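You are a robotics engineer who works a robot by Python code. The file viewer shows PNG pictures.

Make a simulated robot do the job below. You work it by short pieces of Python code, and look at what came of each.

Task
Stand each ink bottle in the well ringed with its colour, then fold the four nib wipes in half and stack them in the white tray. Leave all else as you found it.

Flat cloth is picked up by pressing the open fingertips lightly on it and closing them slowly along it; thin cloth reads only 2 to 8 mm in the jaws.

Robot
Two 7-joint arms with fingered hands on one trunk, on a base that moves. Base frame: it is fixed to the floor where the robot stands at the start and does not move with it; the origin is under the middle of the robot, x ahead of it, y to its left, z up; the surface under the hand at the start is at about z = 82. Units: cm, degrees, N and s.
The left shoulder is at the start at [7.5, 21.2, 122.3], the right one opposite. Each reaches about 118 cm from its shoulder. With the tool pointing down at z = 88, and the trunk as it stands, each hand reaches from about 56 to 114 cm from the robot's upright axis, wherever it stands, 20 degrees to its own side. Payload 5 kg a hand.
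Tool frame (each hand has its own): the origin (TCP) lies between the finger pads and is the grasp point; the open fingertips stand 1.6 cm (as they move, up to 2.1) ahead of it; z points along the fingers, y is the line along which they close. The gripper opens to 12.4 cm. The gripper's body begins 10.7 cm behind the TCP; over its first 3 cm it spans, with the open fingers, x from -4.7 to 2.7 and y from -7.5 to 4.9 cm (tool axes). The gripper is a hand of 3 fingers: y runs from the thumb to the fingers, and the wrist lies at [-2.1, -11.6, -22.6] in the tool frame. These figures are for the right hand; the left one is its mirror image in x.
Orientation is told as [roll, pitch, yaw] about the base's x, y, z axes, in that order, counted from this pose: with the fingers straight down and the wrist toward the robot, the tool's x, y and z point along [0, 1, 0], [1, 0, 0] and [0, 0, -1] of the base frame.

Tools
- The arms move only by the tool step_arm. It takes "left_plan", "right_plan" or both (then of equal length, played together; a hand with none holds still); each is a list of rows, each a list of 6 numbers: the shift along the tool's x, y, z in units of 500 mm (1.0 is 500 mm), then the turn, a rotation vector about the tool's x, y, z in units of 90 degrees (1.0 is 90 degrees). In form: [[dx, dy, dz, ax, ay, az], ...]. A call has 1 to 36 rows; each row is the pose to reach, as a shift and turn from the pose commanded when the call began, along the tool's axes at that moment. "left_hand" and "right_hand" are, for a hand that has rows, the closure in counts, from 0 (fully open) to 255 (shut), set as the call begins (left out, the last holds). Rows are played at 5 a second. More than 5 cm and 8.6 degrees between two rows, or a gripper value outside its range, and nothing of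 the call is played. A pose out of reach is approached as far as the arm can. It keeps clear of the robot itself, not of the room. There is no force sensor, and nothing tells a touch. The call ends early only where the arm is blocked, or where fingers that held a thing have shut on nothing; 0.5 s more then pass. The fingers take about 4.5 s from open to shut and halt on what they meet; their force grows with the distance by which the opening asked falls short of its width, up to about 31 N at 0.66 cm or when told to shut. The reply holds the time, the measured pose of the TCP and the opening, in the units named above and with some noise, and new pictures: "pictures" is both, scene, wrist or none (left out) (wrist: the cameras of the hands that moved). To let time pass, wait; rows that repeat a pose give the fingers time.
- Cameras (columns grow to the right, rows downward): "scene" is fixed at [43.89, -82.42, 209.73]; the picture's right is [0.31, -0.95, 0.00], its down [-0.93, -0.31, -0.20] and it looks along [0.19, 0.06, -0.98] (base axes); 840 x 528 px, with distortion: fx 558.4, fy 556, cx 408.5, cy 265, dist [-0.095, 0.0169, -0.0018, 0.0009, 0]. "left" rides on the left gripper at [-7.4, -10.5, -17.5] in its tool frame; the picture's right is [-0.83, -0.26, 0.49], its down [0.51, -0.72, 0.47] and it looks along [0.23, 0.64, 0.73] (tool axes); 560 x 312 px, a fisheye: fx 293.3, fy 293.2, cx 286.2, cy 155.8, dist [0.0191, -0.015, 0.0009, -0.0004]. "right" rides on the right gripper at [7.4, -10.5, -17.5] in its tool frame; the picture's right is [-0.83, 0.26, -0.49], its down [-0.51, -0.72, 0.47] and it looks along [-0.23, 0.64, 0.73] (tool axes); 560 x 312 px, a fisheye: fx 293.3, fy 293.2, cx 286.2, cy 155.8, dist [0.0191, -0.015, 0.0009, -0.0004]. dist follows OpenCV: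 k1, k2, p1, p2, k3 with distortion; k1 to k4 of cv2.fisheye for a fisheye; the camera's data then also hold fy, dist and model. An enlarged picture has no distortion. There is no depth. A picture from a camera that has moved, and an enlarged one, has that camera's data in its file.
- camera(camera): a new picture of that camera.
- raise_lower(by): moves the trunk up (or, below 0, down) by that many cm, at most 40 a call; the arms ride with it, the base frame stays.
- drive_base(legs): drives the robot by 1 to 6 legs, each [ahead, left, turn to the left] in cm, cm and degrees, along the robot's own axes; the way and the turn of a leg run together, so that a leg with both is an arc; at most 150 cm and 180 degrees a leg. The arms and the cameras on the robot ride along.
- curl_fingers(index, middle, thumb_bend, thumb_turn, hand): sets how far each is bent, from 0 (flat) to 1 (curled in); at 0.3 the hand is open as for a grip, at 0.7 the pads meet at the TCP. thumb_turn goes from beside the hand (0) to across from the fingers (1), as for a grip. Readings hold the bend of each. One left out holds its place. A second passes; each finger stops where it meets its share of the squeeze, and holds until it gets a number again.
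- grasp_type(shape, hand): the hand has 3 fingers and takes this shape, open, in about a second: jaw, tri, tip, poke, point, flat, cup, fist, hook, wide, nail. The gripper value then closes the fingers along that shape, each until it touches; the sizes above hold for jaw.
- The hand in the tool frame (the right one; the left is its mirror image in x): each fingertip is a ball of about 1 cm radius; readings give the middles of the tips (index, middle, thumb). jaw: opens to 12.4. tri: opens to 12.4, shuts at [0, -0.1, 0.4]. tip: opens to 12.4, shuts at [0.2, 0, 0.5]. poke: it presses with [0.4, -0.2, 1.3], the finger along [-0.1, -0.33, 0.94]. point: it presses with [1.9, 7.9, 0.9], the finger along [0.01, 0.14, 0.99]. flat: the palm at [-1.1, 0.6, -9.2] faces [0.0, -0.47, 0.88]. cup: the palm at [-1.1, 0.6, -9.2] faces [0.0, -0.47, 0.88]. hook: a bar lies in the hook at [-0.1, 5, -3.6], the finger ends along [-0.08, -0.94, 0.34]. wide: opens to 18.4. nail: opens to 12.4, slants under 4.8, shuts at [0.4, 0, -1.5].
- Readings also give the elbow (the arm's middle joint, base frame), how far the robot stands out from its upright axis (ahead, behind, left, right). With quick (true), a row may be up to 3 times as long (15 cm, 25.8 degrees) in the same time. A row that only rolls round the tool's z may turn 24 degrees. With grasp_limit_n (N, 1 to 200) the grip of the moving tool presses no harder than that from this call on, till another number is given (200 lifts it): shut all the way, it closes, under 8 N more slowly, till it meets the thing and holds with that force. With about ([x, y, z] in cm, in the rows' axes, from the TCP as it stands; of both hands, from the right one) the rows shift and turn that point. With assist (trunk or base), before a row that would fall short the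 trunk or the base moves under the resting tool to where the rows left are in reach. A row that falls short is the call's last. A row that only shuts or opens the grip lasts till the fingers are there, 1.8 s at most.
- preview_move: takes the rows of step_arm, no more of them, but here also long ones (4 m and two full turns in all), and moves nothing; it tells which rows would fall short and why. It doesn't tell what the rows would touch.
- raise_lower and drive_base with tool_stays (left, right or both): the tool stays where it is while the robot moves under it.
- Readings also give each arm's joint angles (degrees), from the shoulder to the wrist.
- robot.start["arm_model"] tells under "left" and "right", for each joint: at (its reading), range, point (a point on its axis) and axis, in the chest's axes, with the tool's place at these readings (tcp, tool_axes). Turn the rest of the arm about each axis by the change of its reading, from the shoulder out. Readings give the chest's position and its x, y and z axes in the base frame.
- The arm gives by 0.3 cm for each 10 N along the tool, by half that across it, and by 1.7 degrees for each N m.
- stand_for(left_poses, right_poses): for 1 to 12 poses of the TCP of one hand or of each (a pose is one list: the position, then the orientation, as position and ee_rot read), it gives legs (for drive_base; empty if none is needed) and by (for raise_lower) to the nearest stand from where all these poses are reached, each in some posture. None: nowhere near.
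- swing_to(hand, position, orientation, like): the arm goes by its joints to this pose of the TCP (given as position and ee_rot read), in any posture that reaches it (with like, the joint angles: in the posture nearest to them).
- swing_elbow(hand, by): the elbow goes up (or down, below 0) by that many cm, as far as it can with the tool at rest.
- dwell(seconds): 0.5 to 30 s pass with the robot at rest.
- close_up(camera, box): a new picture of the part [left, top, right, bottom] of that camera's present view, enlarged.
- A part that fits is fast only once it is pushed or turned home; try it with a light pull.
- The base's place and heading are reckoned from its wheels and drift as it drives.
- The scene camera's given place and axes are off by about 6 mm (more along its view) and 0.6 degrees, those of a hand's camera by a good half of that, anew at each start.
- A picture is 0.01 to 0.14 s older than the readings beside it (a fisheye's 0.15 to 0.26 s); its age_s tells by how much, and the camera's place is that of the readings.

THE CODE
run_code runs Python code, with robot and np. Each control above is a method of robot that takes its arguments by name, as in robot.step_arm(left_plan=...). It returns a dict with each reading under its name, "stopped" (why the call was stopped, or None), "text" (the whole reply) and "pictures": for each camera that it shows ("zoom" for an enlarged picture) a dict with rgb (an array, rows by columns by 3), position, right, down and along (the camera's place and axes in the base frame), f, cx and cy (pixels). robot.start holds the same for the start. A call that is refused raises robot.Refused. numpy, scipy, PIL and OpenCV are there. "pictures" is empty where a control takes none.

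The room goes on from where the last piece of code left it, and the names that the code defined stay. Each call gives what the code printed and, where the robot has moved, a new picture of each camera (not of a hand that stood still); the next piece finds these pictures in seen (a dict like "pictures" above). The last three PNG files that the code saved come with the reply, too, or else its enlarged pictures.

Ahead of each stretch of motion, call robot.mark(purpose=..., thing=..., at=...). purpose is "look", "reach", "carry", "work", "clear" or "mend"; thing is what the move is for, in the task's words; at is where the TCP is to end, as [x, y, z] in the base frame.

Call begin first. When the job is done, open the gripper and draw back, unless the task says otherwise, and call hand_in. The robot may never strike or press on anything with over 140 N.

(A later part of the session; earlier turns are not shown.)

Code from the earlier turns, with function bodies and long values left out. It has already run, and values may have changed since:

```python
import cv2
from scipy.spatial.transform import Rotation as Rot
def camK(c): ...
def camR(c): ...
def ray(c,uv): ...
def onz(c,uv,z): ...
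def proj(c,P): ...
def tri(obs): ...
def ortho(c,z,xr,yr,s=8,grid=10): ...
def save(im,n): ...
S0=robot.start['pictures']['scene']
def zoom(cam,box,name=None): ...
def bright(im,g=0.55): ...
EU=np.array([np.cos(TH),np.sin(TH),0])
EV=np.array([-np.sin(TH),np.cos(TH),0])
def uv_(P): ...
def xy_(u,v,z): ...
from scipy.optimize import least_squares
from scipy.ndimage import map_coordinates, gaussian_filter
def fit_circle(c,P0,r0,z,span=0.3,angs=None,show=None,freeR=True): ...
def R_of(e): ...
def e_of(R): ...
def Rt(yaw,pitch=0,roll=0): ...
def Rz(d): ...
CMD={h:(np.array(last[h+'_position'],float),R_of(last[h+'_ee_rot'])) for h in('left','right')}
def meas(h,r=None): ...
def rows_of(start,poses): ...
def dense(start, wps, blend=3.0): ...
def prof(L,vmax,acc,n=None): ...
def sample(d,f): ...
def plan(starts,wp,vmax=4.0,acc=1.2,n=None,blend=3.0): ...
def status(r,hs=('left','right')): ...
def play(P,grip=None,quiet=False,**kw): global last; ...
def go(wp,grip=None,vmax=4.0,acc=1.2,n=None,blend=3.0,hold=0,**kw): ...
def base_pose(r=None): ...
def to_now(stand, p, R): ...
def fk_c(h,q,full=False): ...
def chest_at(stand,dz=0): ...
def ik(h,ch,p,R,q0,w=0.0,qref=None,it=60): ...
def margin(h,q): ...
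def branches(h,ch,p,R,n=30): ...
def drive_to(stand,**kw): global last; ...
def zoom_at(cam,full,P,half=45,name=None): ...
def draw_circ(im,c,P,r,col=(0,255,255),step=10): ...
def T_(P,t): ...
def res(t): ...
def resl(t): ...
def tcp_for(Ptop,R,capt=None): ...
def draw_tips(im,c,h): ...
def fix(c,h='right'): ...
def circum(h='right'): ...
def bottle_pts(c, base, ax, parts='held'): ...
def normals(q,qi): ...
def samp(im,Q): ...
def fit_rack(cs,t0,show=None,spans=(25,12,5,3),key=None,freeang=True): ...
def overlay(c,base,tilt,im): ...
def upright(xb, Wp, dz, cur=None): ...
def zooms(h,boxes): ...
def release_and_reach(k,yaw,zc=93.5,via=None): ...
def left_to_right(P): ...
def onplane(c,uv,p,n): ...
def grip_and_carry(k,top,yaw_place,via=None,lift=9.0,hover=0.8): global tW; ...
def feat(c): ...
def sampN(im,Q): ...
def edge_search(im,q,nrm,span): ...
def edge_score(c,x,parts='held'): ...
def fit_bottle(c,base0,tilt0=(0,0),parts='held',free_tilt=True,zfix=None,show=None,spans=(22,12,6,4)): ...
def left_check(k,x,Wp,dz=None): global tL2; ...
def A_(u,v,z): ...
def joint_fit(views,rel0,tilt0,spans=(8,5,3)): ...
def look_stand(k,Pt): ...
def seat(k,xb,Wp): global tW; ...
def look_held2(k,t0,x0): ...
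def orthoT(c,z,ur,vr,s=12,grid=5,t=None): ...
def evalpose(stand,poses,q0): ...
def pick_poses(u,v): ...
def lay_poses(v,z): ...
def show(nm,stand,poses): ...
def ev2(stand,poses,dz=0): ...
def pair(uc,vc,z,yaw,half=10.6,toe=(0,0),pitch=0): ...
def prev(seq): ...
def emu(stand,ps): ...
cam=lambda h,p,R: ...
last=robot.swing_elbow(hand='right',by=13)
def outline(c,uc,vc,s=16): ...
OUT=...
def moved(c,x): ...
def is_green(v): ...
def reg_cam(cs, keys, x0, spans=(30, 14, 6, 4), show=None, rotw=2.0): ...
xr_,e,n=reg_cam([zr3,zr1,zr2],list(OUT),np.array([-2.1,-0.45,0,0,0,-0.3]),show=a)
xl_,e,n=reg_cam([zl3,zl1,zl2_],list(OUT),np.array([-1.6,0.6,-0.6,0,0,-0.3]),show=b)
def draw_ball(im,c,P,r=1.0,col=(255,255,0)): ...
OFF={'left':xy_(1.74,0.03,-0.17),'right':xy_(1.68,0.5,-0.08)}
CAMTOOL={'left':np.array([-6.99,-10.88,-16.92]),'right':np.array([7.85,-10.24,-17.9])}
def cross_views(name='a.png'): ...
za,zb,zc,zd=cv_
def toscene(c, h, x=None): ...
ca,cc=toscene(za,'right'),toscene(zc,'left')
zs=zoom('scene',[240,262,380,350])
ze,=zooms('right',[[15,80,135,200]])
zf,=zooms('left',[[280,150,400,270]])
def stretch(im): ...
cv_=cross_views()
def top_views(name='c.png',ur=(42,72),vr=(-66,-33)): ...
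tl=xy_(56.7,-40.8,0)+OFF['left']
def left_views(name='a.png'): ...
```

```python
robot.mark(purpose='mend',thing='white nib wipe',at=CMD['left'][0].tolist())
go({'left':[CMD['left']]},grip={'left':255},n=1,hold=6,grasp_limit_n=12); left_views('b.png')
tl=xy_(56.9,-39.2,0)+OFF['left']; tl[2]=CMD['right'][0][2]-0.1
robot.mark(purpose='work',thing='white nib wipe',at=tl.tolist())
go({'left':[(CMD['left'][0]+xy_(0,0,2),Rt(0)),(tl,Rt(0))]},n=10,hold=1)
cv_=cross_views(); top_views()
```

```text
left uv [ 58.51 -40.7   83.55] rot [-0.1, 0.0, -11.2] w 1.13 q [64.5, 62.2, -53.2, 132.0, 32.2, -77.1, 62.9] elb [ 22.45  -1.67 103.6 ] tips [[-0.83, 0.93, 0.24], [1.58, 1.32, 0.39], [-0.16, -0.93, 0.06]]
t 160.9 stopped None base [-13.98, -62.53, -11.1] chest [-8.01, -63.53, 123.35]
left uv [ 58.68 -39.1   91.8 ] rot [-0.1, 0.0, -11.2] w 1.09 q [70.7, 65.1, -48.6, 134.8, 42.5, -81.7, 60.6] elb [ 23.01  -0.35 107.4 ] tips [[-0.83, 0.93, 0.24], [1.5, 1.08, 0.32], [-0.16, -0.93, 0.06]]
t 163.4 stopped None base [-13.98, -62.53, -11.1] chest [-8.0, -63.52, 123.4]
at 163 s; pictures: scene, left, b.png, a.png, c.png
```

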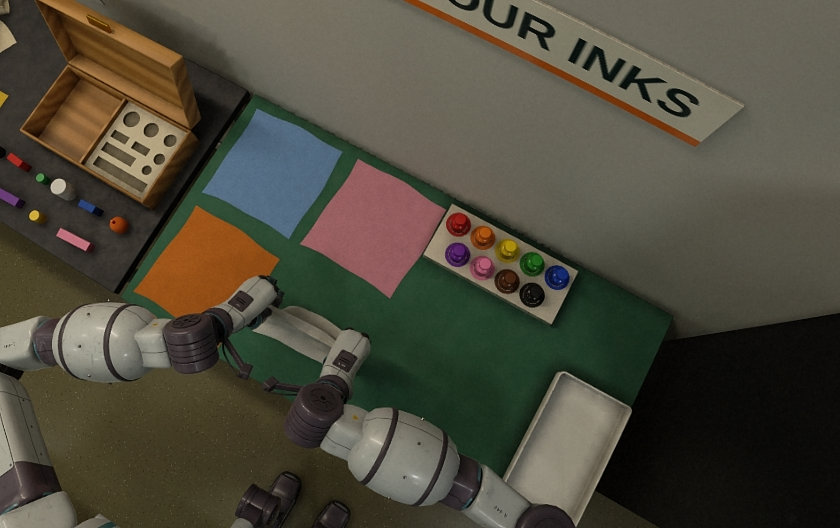

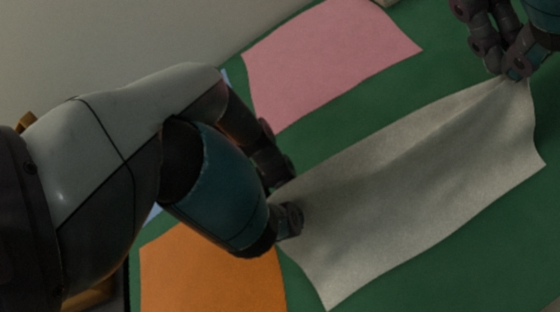

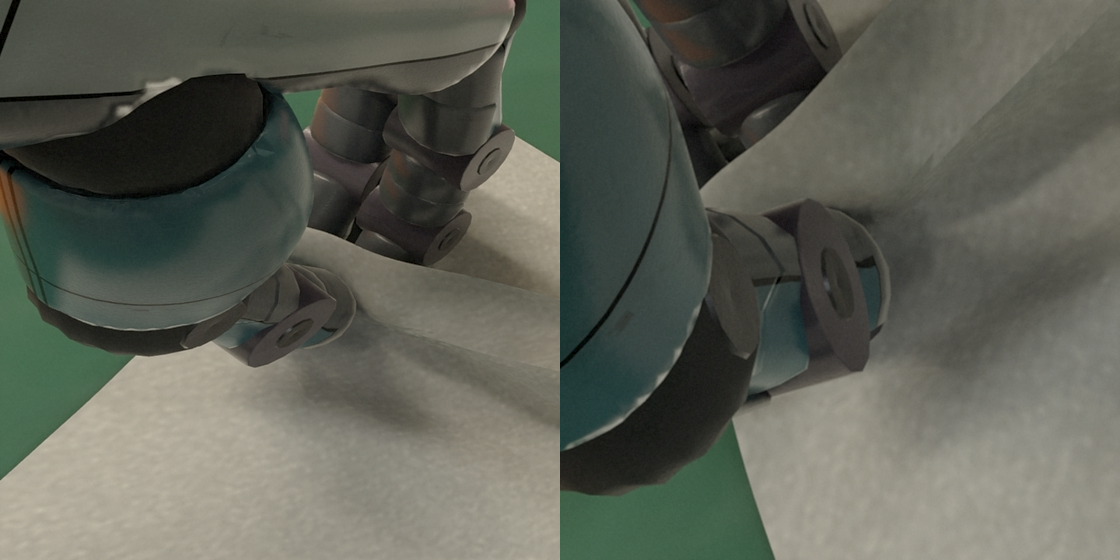

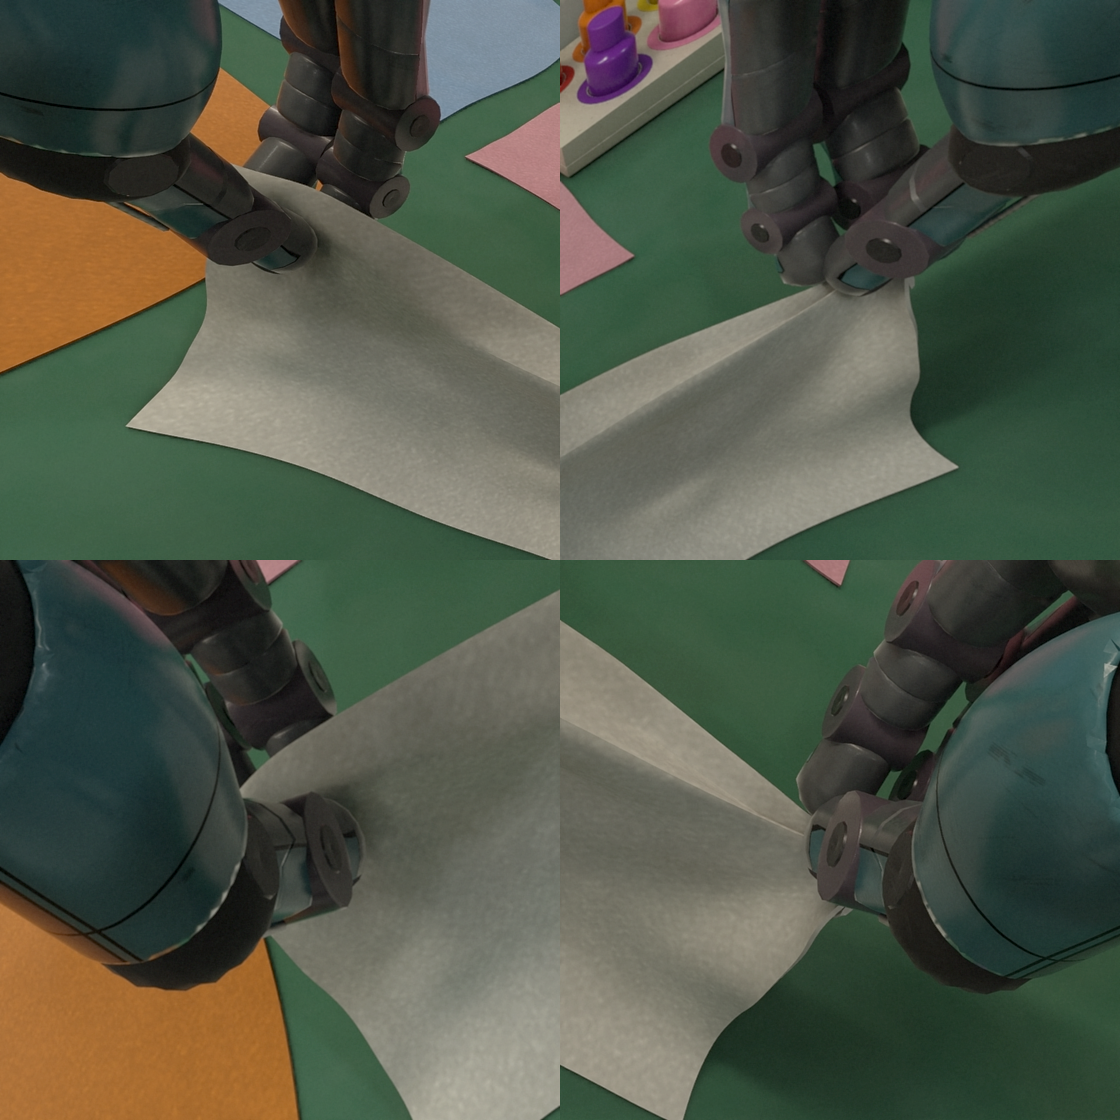

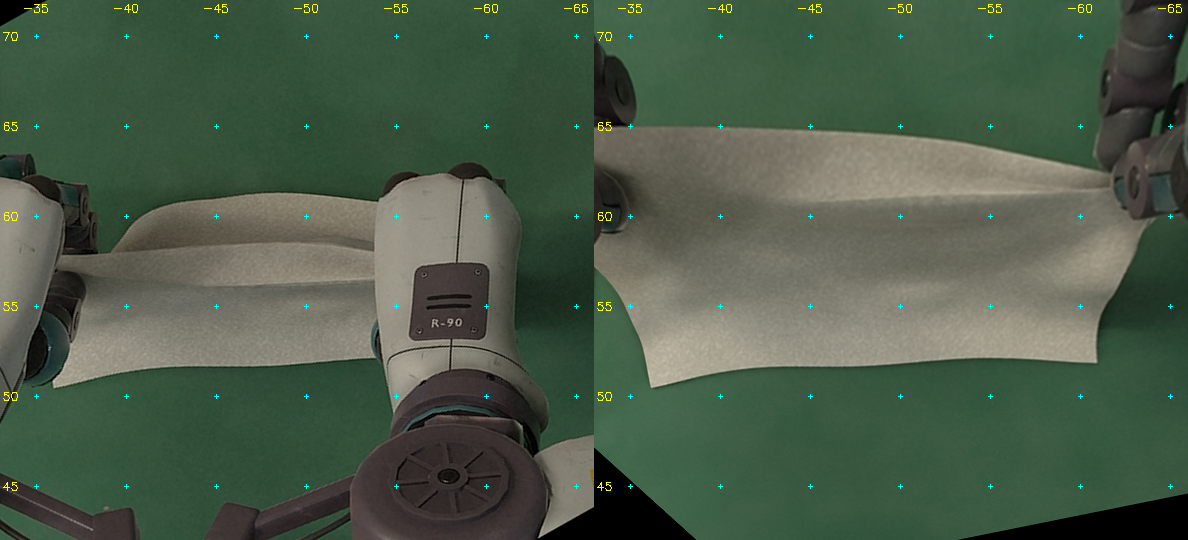

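```python
def pair_state():
    pl,pr=CMD['left'][0],CMD['right'][0]; d=uv_(pl-pr); return uv_((pl+pr)/2),float(np.degrees(np.arctan2(-d[0],d[1])))
def pair_plan(wps,vmax=3.2,acc=0.8,n=None,blend=4.0):
    # wps: (u,v,z,yaw,pitch,toeR[,blend]); both hands move as one, pitch about the fold's line and toe-in of the right hand are added to the present ones
    c0,y0=pair_state(); X=[np.r_[c0,0,0,0]]+[np.r_[w[0],w[1],w[2],(w[3]-y0)*0.55,w[4]*0.45,w[5]*0.3] for w in wps]; X=np.array(X); pts=[X[0]]
    for i in range(1,len(X)-1):
        a=X[i]-X[i-1];b=X[i+1]-X[i];la=np.linalg.norm(a);lb=np.linalg.norm(b); bl=wps[i-1][6] if len(wps[i-1])>6 else blend
        A=X[i]-a/la*min(bl,la*(1 if i==1 else .5));Bq=X[i]+b/lb*min(bl,lb*(1 if i==len(X)-2 else .5))
        for t in np.linspace(0,1,15): pts.append((1-t)**2*A+2*t*(1-t)*X[i]+t*t*Bq)
    pts.append(X[-1]); pts=np.array(pts); s=np.r_[0,np.cumsum(np.linalg.norm(np.diff(pts,axis=0),axis=1))]
    f=prof(s[-1],vmax,acc,n); C=xy_(*c0); ax=Rz(y0)@EV; P={'left':[],'right':[]}
    for q in f*s[-1]:
        x=np.array([np.interp(q,s,pts[:,i]) for i in range(6)]); M=Rz(x[3]/0.55); Mp=Rot.from_rotvec(ax*x[4]/0.45,degrees=True).as_matrix()
        for h in P: P[h].append((xy_(*x[:3])+M@(CMD[h][0]-C),M@Mp@(Rz(x[5]/0.3) if h=='right' else np.eye(3))@CMD[h][1]))
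    return P
def pair_go(wps,hold=1,grip=None,check=False,vmax=3.2,acc=0.8,n=None,blend=4.0,**kw):
    P=pair_plan(wps,vmax,acc,n,blend)
    if check:
        t=robot.preview_move(**{h+'_plan':rows_of(CMD[h],P[h]) for h in P})['text']
        if 'every row is in reach' not in t: print(t); return None
    for h in P: P[h]=P[h]+[P[h][-1]]*hold
    return play(P,grip,**kw)
c0,y0=pair_state(); print(c0,y0)
robot.mark(purpose='work',thing='white nib wipe',at=(CMD['right'][0]+[0,0,6]).tolist())
pair_go([(c0[0]+4,c0[1],98,y0,0,0)],n=7,hold=2)
cv_=cross_views(); top_views(ur=(47,77))
```

```text
[ 58.66 -49.13  91.87] 0.11499388375574869
left uv [ 62.7  -39.07  97.95] rot [-0.1, 0.0, -11.2] w 1.09 q [79.0, 61.6, -47.0, 130.2, 49.3, -86.6, 56.5] elb [ 26.95  -1.82 108.4 ] tips [[-0.83, 0.93, 0.24], [1.5, 1.08, 0.32], [-0.16, -0.93, 0.06]]
right uv [ 62.69 -58.97  98.02] rot [-0.1, -0.1, -11.3] w 0.0 q [101.6, 27.8, -74.9, 122.2, 43.0, -102.0, 82.9] elb [  48.74 -104.13  110.71] tips [[0.75, 1.05, 0.42], [-1.41, -0.5, 0.11], [0.16, -0.2, 0.02]]
t 165.3 stopped None base [-13.98, -62.53, -11.1] chest [-7.99, -63.53, 123.36]
at 166 s; pictures: scene, right, left, a.png, c.png
```

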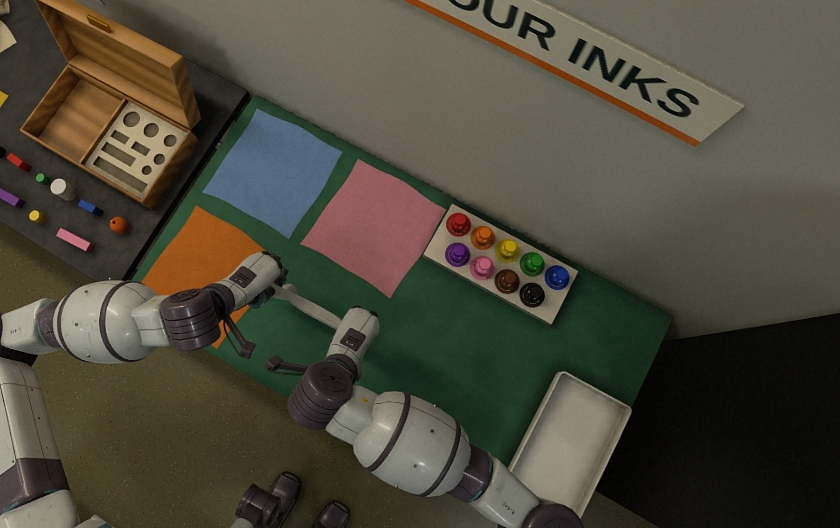

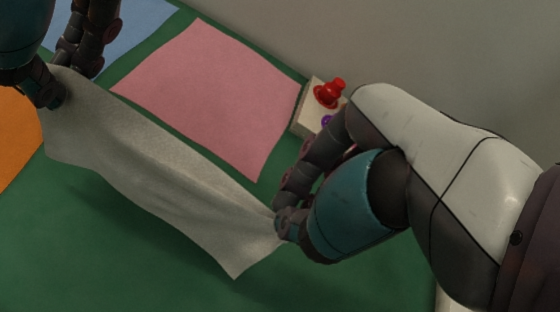

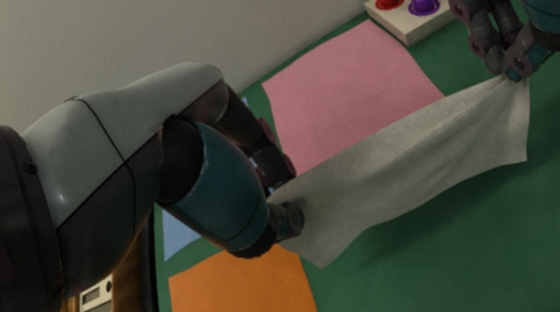

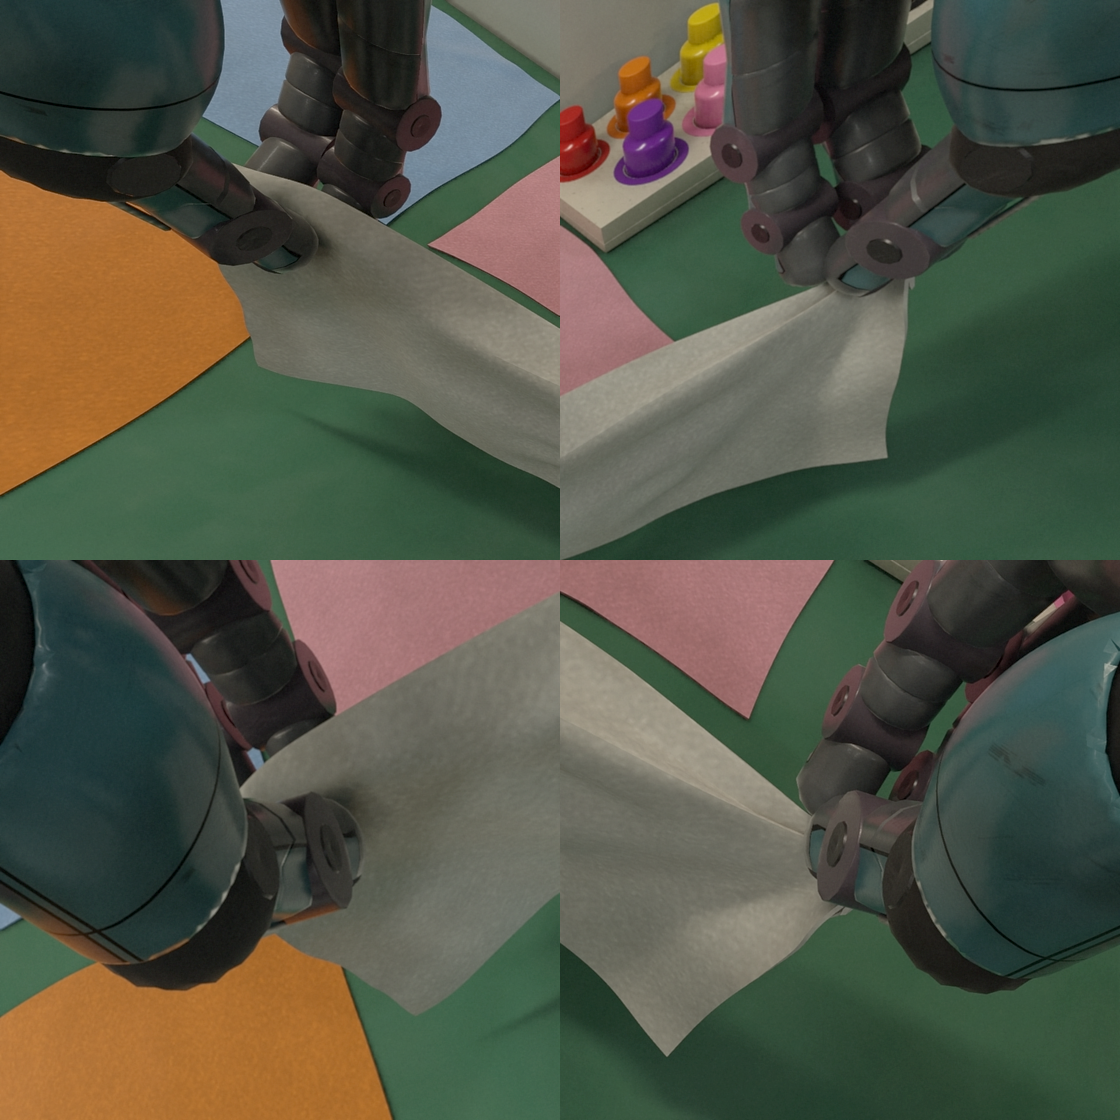

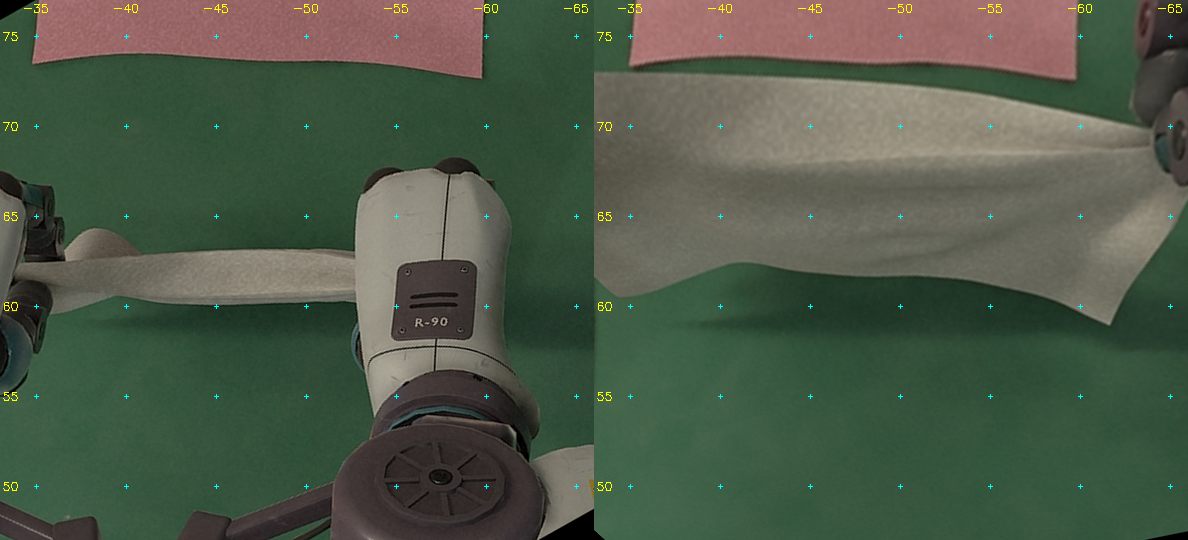

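```python
za,zb,zc,zd=cv_
for nm,o in (('R corner',[(toscene(zd,'right'),(107,496)),(toscene(zb,'left'),(327,458))]),('L corner',[(toscene(za,'right'),(258,366)),(toscene(zc,'left'),(416,455))])):
    X,e=tri(o); print(nm,uv_(X),e)
LS=(-2,-47,-50)
robot.mark(purpose='carry',thing='white nib wipe',at=xy_(45,-93,98).tolist())
drive_to(LS)
for h in CMD: CMD[h]=meas(h)
```

```text
R corner [ 57.96 -60.58  85.84] [0.02, 0.02]
L corner [ 59.69 -35.94  85.48] [0.18, 0.18]
leg [ -7.8  15.8 -50.1]
left uv [ 59.25 -78.69  97.89] rot [0.0, 0.1, -59.9] w 1.09 q [79.0, 61.6, -47.0, 130.3, 49.3, -86.7, 56.5] elb [ 63.7  -27.15 108.39] tips [[-0.83, 0.93, 0.24], [1.5, 1.08, 0.32], [-0.16, -0.93, 0.06]]
right uv [ 44.32 -91.88  97.98] rot [-0.1, 0.0, -60.0] w 0.0 q [101.6, 27.9, -74.9, 122.2, 43.0, -101.9, 82.9] elb [   1.1  -111.11  110.58] tips [[0.75, 1.05, 0.42], [-1.41, -0.5, 0.11], [0.16, -0.2, 0.02]]
t 169.2 stopped None base [-11.0, -45.77, -59.8] chest [-7.79, -50.83, 123.36]
stand [ -1.9  -47.03   0.  ] -48.599999999999994 cmd-meas [array([-0.11, -0.14,  0.06]), array([-0.12, -0.13,  0.07])]
at 169 s; pictures: scene, right, left
```

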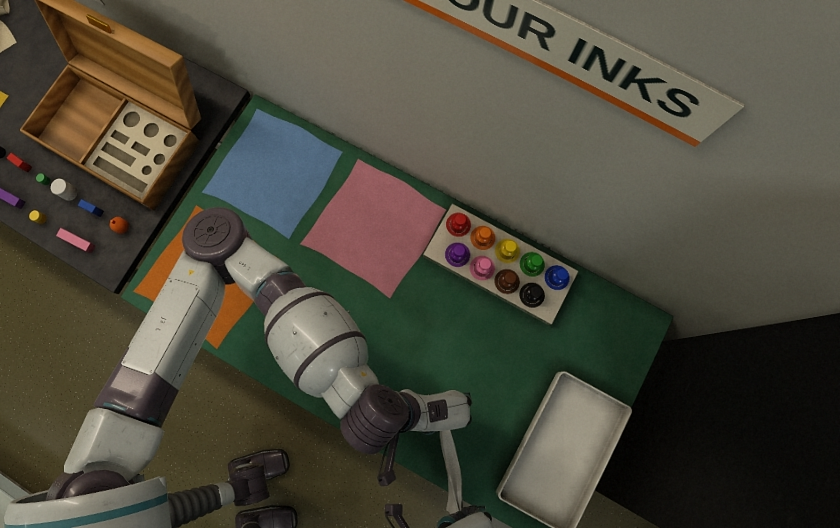

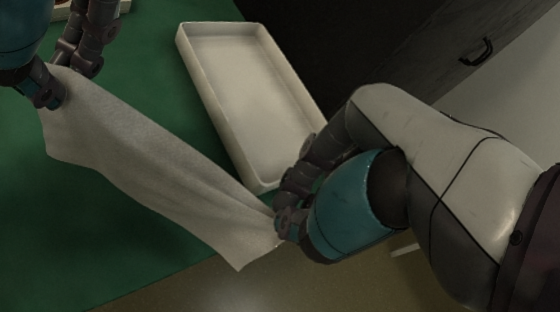

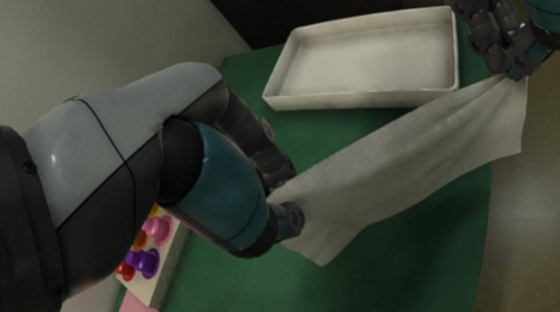

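```python
ZRIM=85.7
def tray_pts():
    P=[];N=[]
    for u in np.arange(48,75.1,0.75): P+= [xy_(u,-101.08,82.0),xy_(u,-118.98,ZRIM)]; N+=[EV,-EV]
    for v in np.arange(-117,-102.9,0.6): P+=[xy_(77.0,v,ZRIM),xy_(46.02,v,ZRIM),xy_(46.02,v,82.0),xy_(77.0,v,82.0)]; N+=[EU,-EU,-EU,EU]
    return np.array(P),np.array(N)
TRP,TRN=tray_pts()
CAMROT={}
def reg_tray(cs,x0,spans=(40,20,8,4),show=None,rotw=(6,6,1)):
    x=np.array(x0,float); ims=[np.stack([gaussian_filter(c['rgb'][...,i]/255.,1.0) for i in range(3)],-1) for c in cs]
    cp=moved(cs[0],x)['position']; facing=((cp-TRP)*TRN).sum(1)>0; sel=np.where(TRP[:,2]>84,~facing,facing); P=TRP[sel];N=TRN[sel];Tn=np.cross(N,[0,0,1])
    for sp in spans:
        dat=[]
        for c,im in zip(cs,ims):
            m=moved(c,x); q=proj(m,P); tg=proj(m,P+0.1*Tn)-q; n=np.c_[tg[:,1],-tg[:,0]]; n/=np.linalg.norm(n,axis=1,keepdims=True); n*=np.sign(((proj(m,P+0.1*N)-q)*n).sum(1))[:,None]
            H,Wd=im.shape[:2]; ok=np.where((q[:,0]>8)&(q[:,0]<Wd-8)&(q[:,1]>8)&(q[:,1]<H-8))[0]; ts=np.arange(-sp-6,sp+6.01,.5); idx=[];E=[]
            for i in ok:
                v=samp(im,q[i]+np.outer(ts,n[i])); g=-np.gradient(v[:,0]); out=is_green(v)|(v.max(1)<0.1); ins=(~out)&(v[:,0]>0.2)&(abs(v[:,0]-v[:,1])<0.06)
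                sc=np.zeros(len(ts)); sc[12:-12]=g[12:-12]*out[22:-2]*ins[6:-18]*np.exp(-0.5*(ts[12:-12]/sp)**2)
                if sc.max()>0.006: idx.append(i);E.append(q[i]+ts[np.argmax(sc)]*n[i])
            if idx: dat.append((c,np.array(idx),np.array(E),n[idx]))
        f=lambda x:np.concatenate([((proj(moved(c,x),P[idx])-E)*n).sum(1) for c,idx,E,n in dat]+[(x[3:6]-x0[3:6])*np.array(rotw)])
        s=least_squares(f,x,loss='soft_l1',f_scale=max(0.8,sp/7)); x=s.x
    if show is not None:
        c,idx,E,n=dat[0]
        for p in proj(moved(c,x),P): cv2.circle(show,(int(round(p[0])),int(round(p[1]))),1,(0,255,255),-1)
        for p in E: cv2.circle(show,(int(round(p[0])),int(round(p[1]))),1,(255,0,0),-1)
    return x,float(np.mean(abs(s.fun))),len(s.fun)
TILT0={'right':Rt(0).T@np.array([-0.04,0.45,0]),'left':Rt(0).T@np.array([0.45,-0.03,0])}
XH={'right':xr_.copy(),'left':xl_.copy()}
def x_guess(h):
    p,R=meas(h); c=zooms(h,[[200,100,300,200]])[0]
    return np.r_[p-OFF[h]+R@CAMTOOL[h]-c['position'],(R@TILT0[h])[:2],XH[h][5]]
def set_off(h,c,x):
    global xl_,xr_
    p,R=meas(h); M=Rot.from_rotvec([0,0,x[5]-(0.0)],degrees=True).as_matrix(); true=moved(c,x)['position']-R@CAMTOOL[h]; OFF[h]=p-true; XH[h]=x
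    if h=='left': xl_=x
    else: xr_=x
    print(h,'x',x,'true tcp',uv_(true),'off',uv_(OFF[h]))
def register_tray(boxes={'right':[150,0,360,210],'left':[250,0,470,220]}):
    ims=[]
    for h in('right','left'):
        c,=zooms(h,[boxes[h]]); im=bright(c['rgb'],.8); x,e,n=reg_tray([c],x_guess(h),show=im); print(round(e,2),n,end=' '); set_off(h,c,x); ims.append(im)
    save(np.hstack(ims),'a.png')
register_tray()
```

```text
1.51 90 right x [ 2.62 -0.12 -2.35 -3.2   3.83 -5.59] true tcp [ 46.72 -91.53  95.41] off [-2.4  -0.35  2.57]
0.24 115 left x [-2.61 -0.45 -0.77 -0.03 -0.25 -2.55] true tcp [ 56.72 -80.02  97.82] off [2.54 1.33 0.07]
at 171 s; pictures: a.png
```

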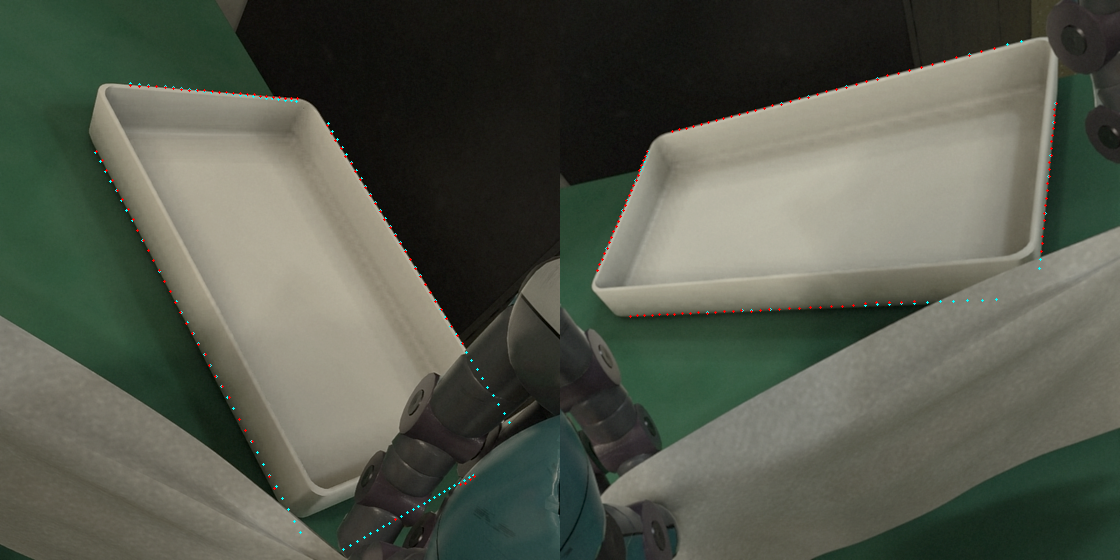

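```python
DEL={'left':np.array([0.0,-0.23,-0.17]),'right':np.array([0.0,0.23,-0.08])}   # reported minus true, robot axes
YAW0={'left':0.12,'right':-0.12}
def G_(P,g,inv=False):
    # reported -> true (scene) frame; g=(dx,dy,dtheta about the base's axis,dz)
    b=np.r_[base_pose()[:2],0]; d=np.array([g[0],g[1],g[3] if len(g)>3 else 0])
    return (np.array(P)-b-d)@Rz(g[2])+b if inv else (np.array(P)-b)@Rz(g[2]).T+b+d
def true_tcp(h,g,p=None): return G_((meas(h)[0] if p is None else p)-Rz(base_pose()[2])@DEL[h],g)
def cmd_for(h,P,g): return G_(P,g,True)+Rz(base_pose()[2])@DEL[h]
def cam_true(c,h,g):
    p,R=meas(h); Rg=Rz(g[2])@R; nom=np.array([7.4 if h=='right' else -7.4,-10.5,-17.5])
    M=Rot.from_rotvec(Rg@TILT0[h]+[0,0,YAW0[h]],degrees=True).as_matrix()@Rz(g[2]); m=dict(c); m['position']=true_tcp(h,g)+Rg@CAMTOOL[h]
    for k in('right','down','along'): m[k]=M@np.array(c[k])
    return m
def reg_base(views,g0,tray=False,keys=(),spans=(40,20,8,4),zw=3.0):
    g=np.array(g0,float); ims=[np.stack([gaussian_filter(c['rgb'][...,i]/255.,1.0) for i in range(3)],-1) for h,c in views]
    for sp in spans:
        dat=[]
        for (h,c),im in zip(views,ims):
            m=cam_true(c,h,g); Ps=[];Ns=[];ty=[]
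            if tray:
                facing=((m['position']-TRP)*TRN).sum(1)>0; sel=np.where(TRP[:,2]>84,~facing,facing); Ps.append(TRP[sel]);Ns.append(TRN[sel]);ty+=[0]*int(sel.sum())
            for k in keys: Ps.append(OUT[k][0]);Ns.append(OUT[k][1]);ty+=[1]*len(OUT[k][0])
            P=np.concatenate(Ps);N=np.concatenate(Ns);Tn=np.cross(N,[0,0,1]); q=proj(m,P); tg=proj(m,P+0.1*Tn)-q; n=np.c_[tg[:,1],-tg[:,0]]; n/=np.linalg.norm(n,axis=1,keepdims=True); n*=np.sign(((proj(m,P+0.1*N)-q)*n).sum(1))[:,None]
            H,Wd=im.shape[:2]; ok=np.where((q[:,0]>8)&(q[:,0]<Wd-8)&(q[:,1]>8)&(q[:,1]<H-8)&((P-m['position'])@m['along']>5))[0]; ts=np.arange(-sp-6,sp+6.01,.5); idx=[];E=[]
            for i in ok:
                v=samp(im,q[i]+np.outer(ts,n[i])); sc=np.zeros(len(ts)); w=np.exp(-0.5*(ts[12:-12]/sp)**2)
                if ty[i]==0:
                    gr_=-np.gradient(v[:,0]); out=is_green(v)|(v.max(1)<0.1); ins=(~out)&(v[:,0]>0.2)&(abs(v[:,0]-v[:,1])<0.06); sc[12:-12]=gr_[12:-12]*out[22:-2]*ins[6:-18]*w
                else:
                    gr_=np.linalg.norm(np.gradient(v,axis=0),axis=1); gm=is_green(v); cl=(~gm)&(v.max(1)>0.25); sc[12:-12]=gr_[12:-12]*gm[22:-2]*cl[2:-22]*w
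                if sc.max()>0.007: idx.append(i);E.append(q[i]+ts[np.argmax(sc)]*n[i])
            if idx: dat.append((h,c,P[idx],np.array(E),n[idx]))
        f=lambda g:np.concatenate([((proj(cam_true(c,h,g),P)-E)*n).sum(1) for h,c,P,E,n in dat]+[[g[3]*zw*10]])
        s=least_squares(f,g,loss='soft_l1',f_scale=max(1.0,sp/7)); g=s.x
    out=[]
    for h,c,P,E,n in dat:
        im=bright(c['rgb'],.8)
        for p in proj(cam_true(c,h,g),P): cv2.circle(im,(int(round(p[0])),int(round(p[1]))),1,(0,255,255),-1)
        for p in E: cv2.circle(im,(int(round(p[0])),int(round(p[1]))),1,(255,0,0),-1)
        out.append(im)
    save(np.hstack(out),'a.png'); print('g',g,'mean err',round(float(np.mean(abs(s.fun))),2),[len(d[2]) for d in dat],'true L',uv_(true_tcp('left',g)),'R',uv_(true_tcp('right',g))); return g
views=[('right',zooms('right',[[150,0,360,210]])[0]),('left',zooms('left',[[250,0,470,220]])[0])]
GG=reg_base(views,[-1.7,0.1,-1.5,0],tray=True)
zs=zoom('scene',[380,360,650,528]); im=bright(zs['rgb'],.8); p,R=meas('left')
for t in list(last['left_fingertips'])+[CAMTOOL['left']]: draw_ball(im,zs,true_tcp('left',GG)+Rz(GG[2])@R@np.array(t))
p,R=meas('right'); draw_ball(im,zs,true_tcp('right',GG)+Rz(GG[2])@R@CAMTOOL['right'])
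save(im,'b.png')
```

```text
g [-1.42  0.8  -2.54 -0.01] mean err 0.29 [89, 108] true L [ 56.42 -80.72  98.05] R [ 40.56 -93.52  98.05]
at 171 s; pictures: a.png, b.png
```

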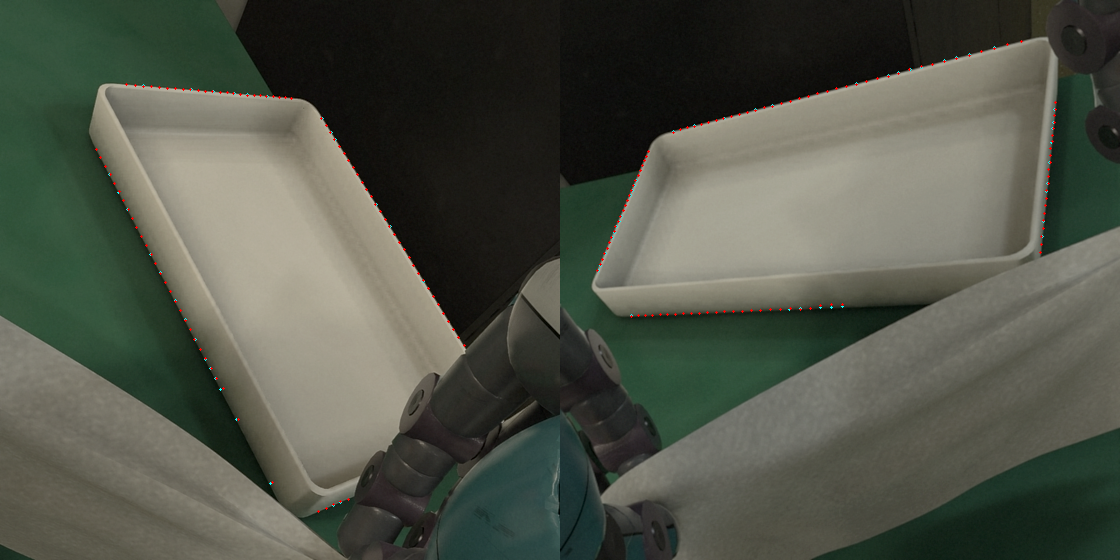

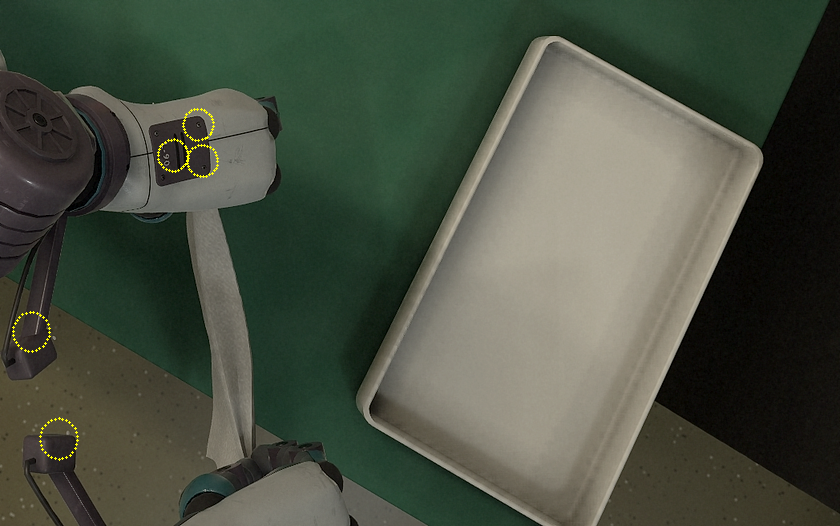

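```python
def pw(u,v,z,yaw,pitch=0,toe=0,*bl):
    P=uv_(G_(xy_(u,v,z),GG,True)); return (P[0],P[1],P[2]-0.12,yaw-GG[2],pitch,toe,*bl)
wps=[pw(61.0,-95.5,97,-90,0,6,5.0),pw(61.0,-104,92.6,-90,0,6),pw(61.0,-112.3,88.8,-90,0,6)]
P=pair_plan(wps,vmax=2.6,acc=0.6); print(len(P['left']))
for i in range(0,len(P['left']),3): print(uv_(true_tcp('left',GG,P['left'][i][0])),uv_(true_tcp('right',GG,P['right'][i][0])))
robot.mark(purpose='carry',thing='white nib wipe',at=P['right'][-1][0].tolist())
r=pair_go(wps,vmax=2.6,acc=0.6,check=True,hold=2)
def tray_views(name='a.png'):
    a,=zooms('right',[[0,0,340,312]]); b,=zooms('left',[[230,0,560,312]]); save(np.hstack([bright(a['rgb'],.75),bright(b['rgb'],.75)]),name)
    zs=zoom('scene',[450,340,700,528]); save(bright(orthoT(zs,83,(43,80),(-123,-95),s=18),.8),'c.png'); return a,b,zs
tv=tray_views()
```

```text
22
[ 56.6  -80.86  98.04] [ 40.65 -93.56  98.04]
[ 59.28 -83.13  97.87] [ 42.05 -94.02  97.87]
[ 63.66 -87.19  97.58] [ 44.72 -94.68  97.58]
[ 67.71 -91.4   97.28] [ 47.74 -95.21  97.28]
[ 70.85 -96.83  96.09] [ 50.57 -97.43  96.09]
[  71.14 -103.56   92.81] [  50.86 -103.84   92.81]
[  71.14 -109.82   89.87] [  50.86 -110.11   89.87]
[  71.14 -112.16   88.8 ] [  50.86 -112.44   88.8 ]
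left uv [  75.41 -109.34   88.76] rot [0.0, -0.2, -98.7] w 1.08 q [94.1, 26.7, -53.7, 59.7, 69.1, -63.0, -17.2] elb [ 60.58 -56.82 106.4 ] tips [[-0.83, 0.93, 0.24], [1.5, 1.08, 0.32], [-0.08, -0.9, 0.01]]
right uv [  55.46 -110.28   88.79] rot [-0.2, -0.2, -92.9] w 0.0 q [111.5, 18.9, -93.8, 84.8, 47.5, -90.7, 101.5] elb [   8.97 -109.15  116.8 ] tips [[0.9, 0.97, 0.66], [-1.63, 0.62, 0.45], [-0.01, -1.12, 0.31]]
t 176.2 stopped None base [-10.98, -45.75, -59.8] chest [-7.79, -50.73, 123.45]
at 176 s; pictures: scene, right, left, a.png, c.png
```

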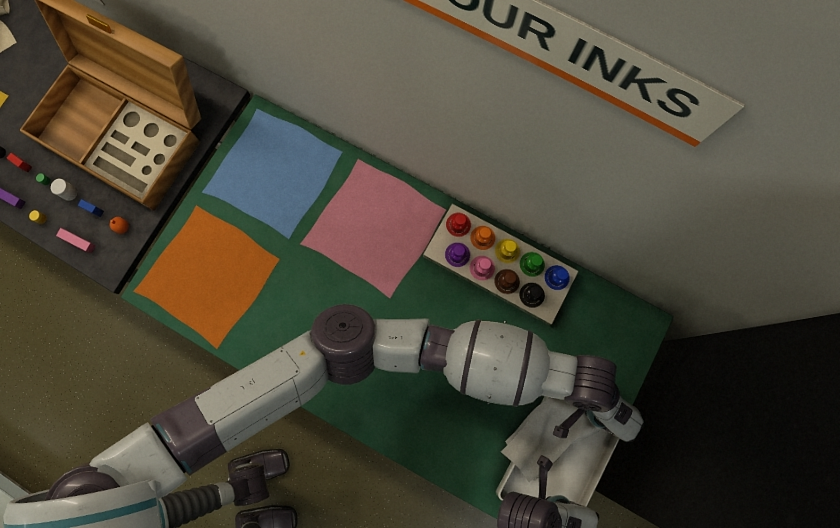

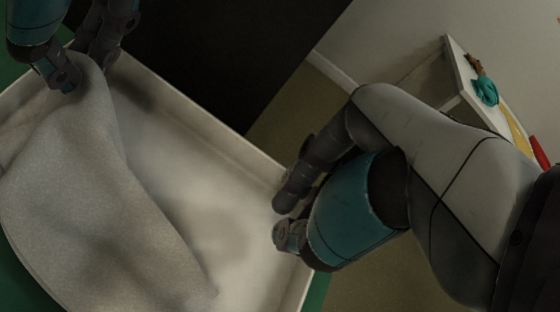

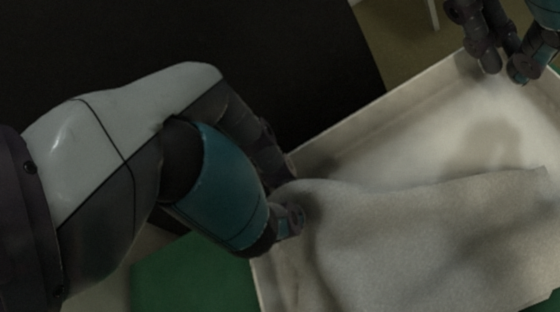

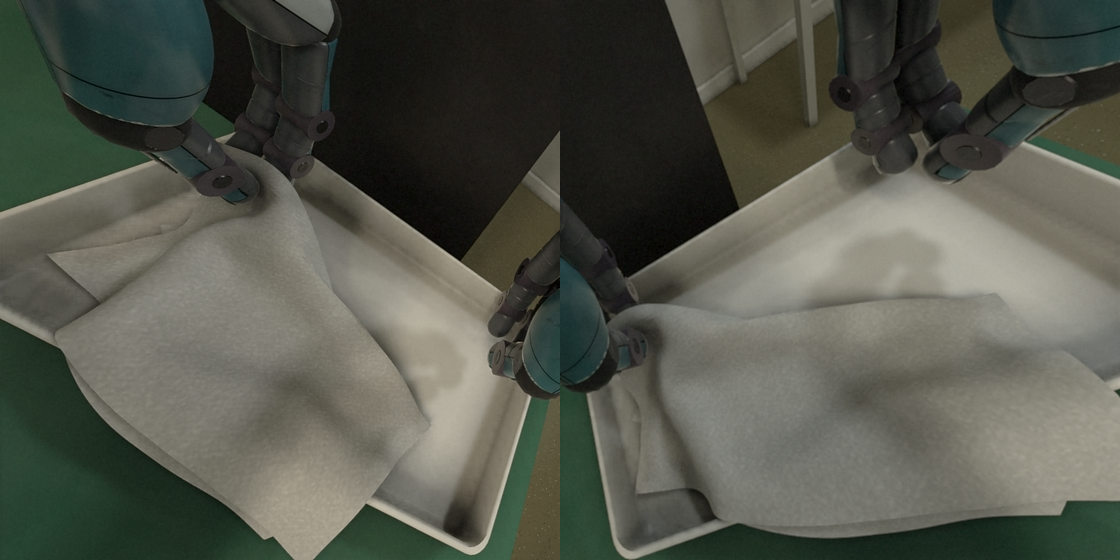

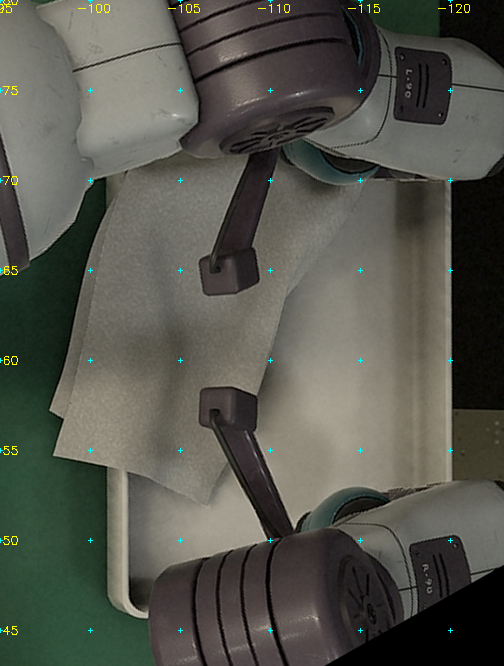

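```python
a,b,zs=tv; ca,cb=cam_true(a,'right',GG),cam_true(b,'left',GG)
qs=proj(zs,xy_(52.0,-106.6,83))
X,e=tri([(ca,(431,427)),(cb,(440,293)),(zs,qs)]); print('crease end',uv_(X),e)
print('far corner',uv_(tri([(ca,(48,253)),(cb,(77,493))])[0]))
a2,=zooms('right',[[120,180,260,312]]); b2,=zooms('left',[[400,110,560,270]]); a3,=zooms('right',[[0,40,160,220]]); b3,=zooms('left',[[230,160,382,312]])
save(np.vstack([np.hstack([bright(a2['rgb'],.7),bright(b2['rgb'],.7)]),np.hstack([bright(a3['rgb'],.7),bright(b3['rgb'],.7)])]),'a.png')
zs2=zoom('scene',[490,390,630,478]); save(bright(zs2['rgb'],.8),'b.png')
GG2=reg_base([('right',a),('left',b)],GG,tray=True,spans=(12,6,4)); import os; os.rename('a.png','d.png')
save(np.vstack([np.hstack([bright(a2['rgb'],.7),bright(b2['rgb'],.7)]),np.hstack([bright(a3['rgb'],.7),bright(b3['rgb'],.7)])]),'a.png')
```

```text
crease end [  52.02 -106.14   83.68] [0.13, 0.19, 0.26]
far corner [  76.46 -104.08   82.58]
g [-1.48  0.63 -2.45 -0.05] mean err 0.67 [47, 36] true L [  71.29 -112.11   88.88] R [  50.95 -112.48   88.82]
at 176 s; pictures: b.png, d.png, a.png
```

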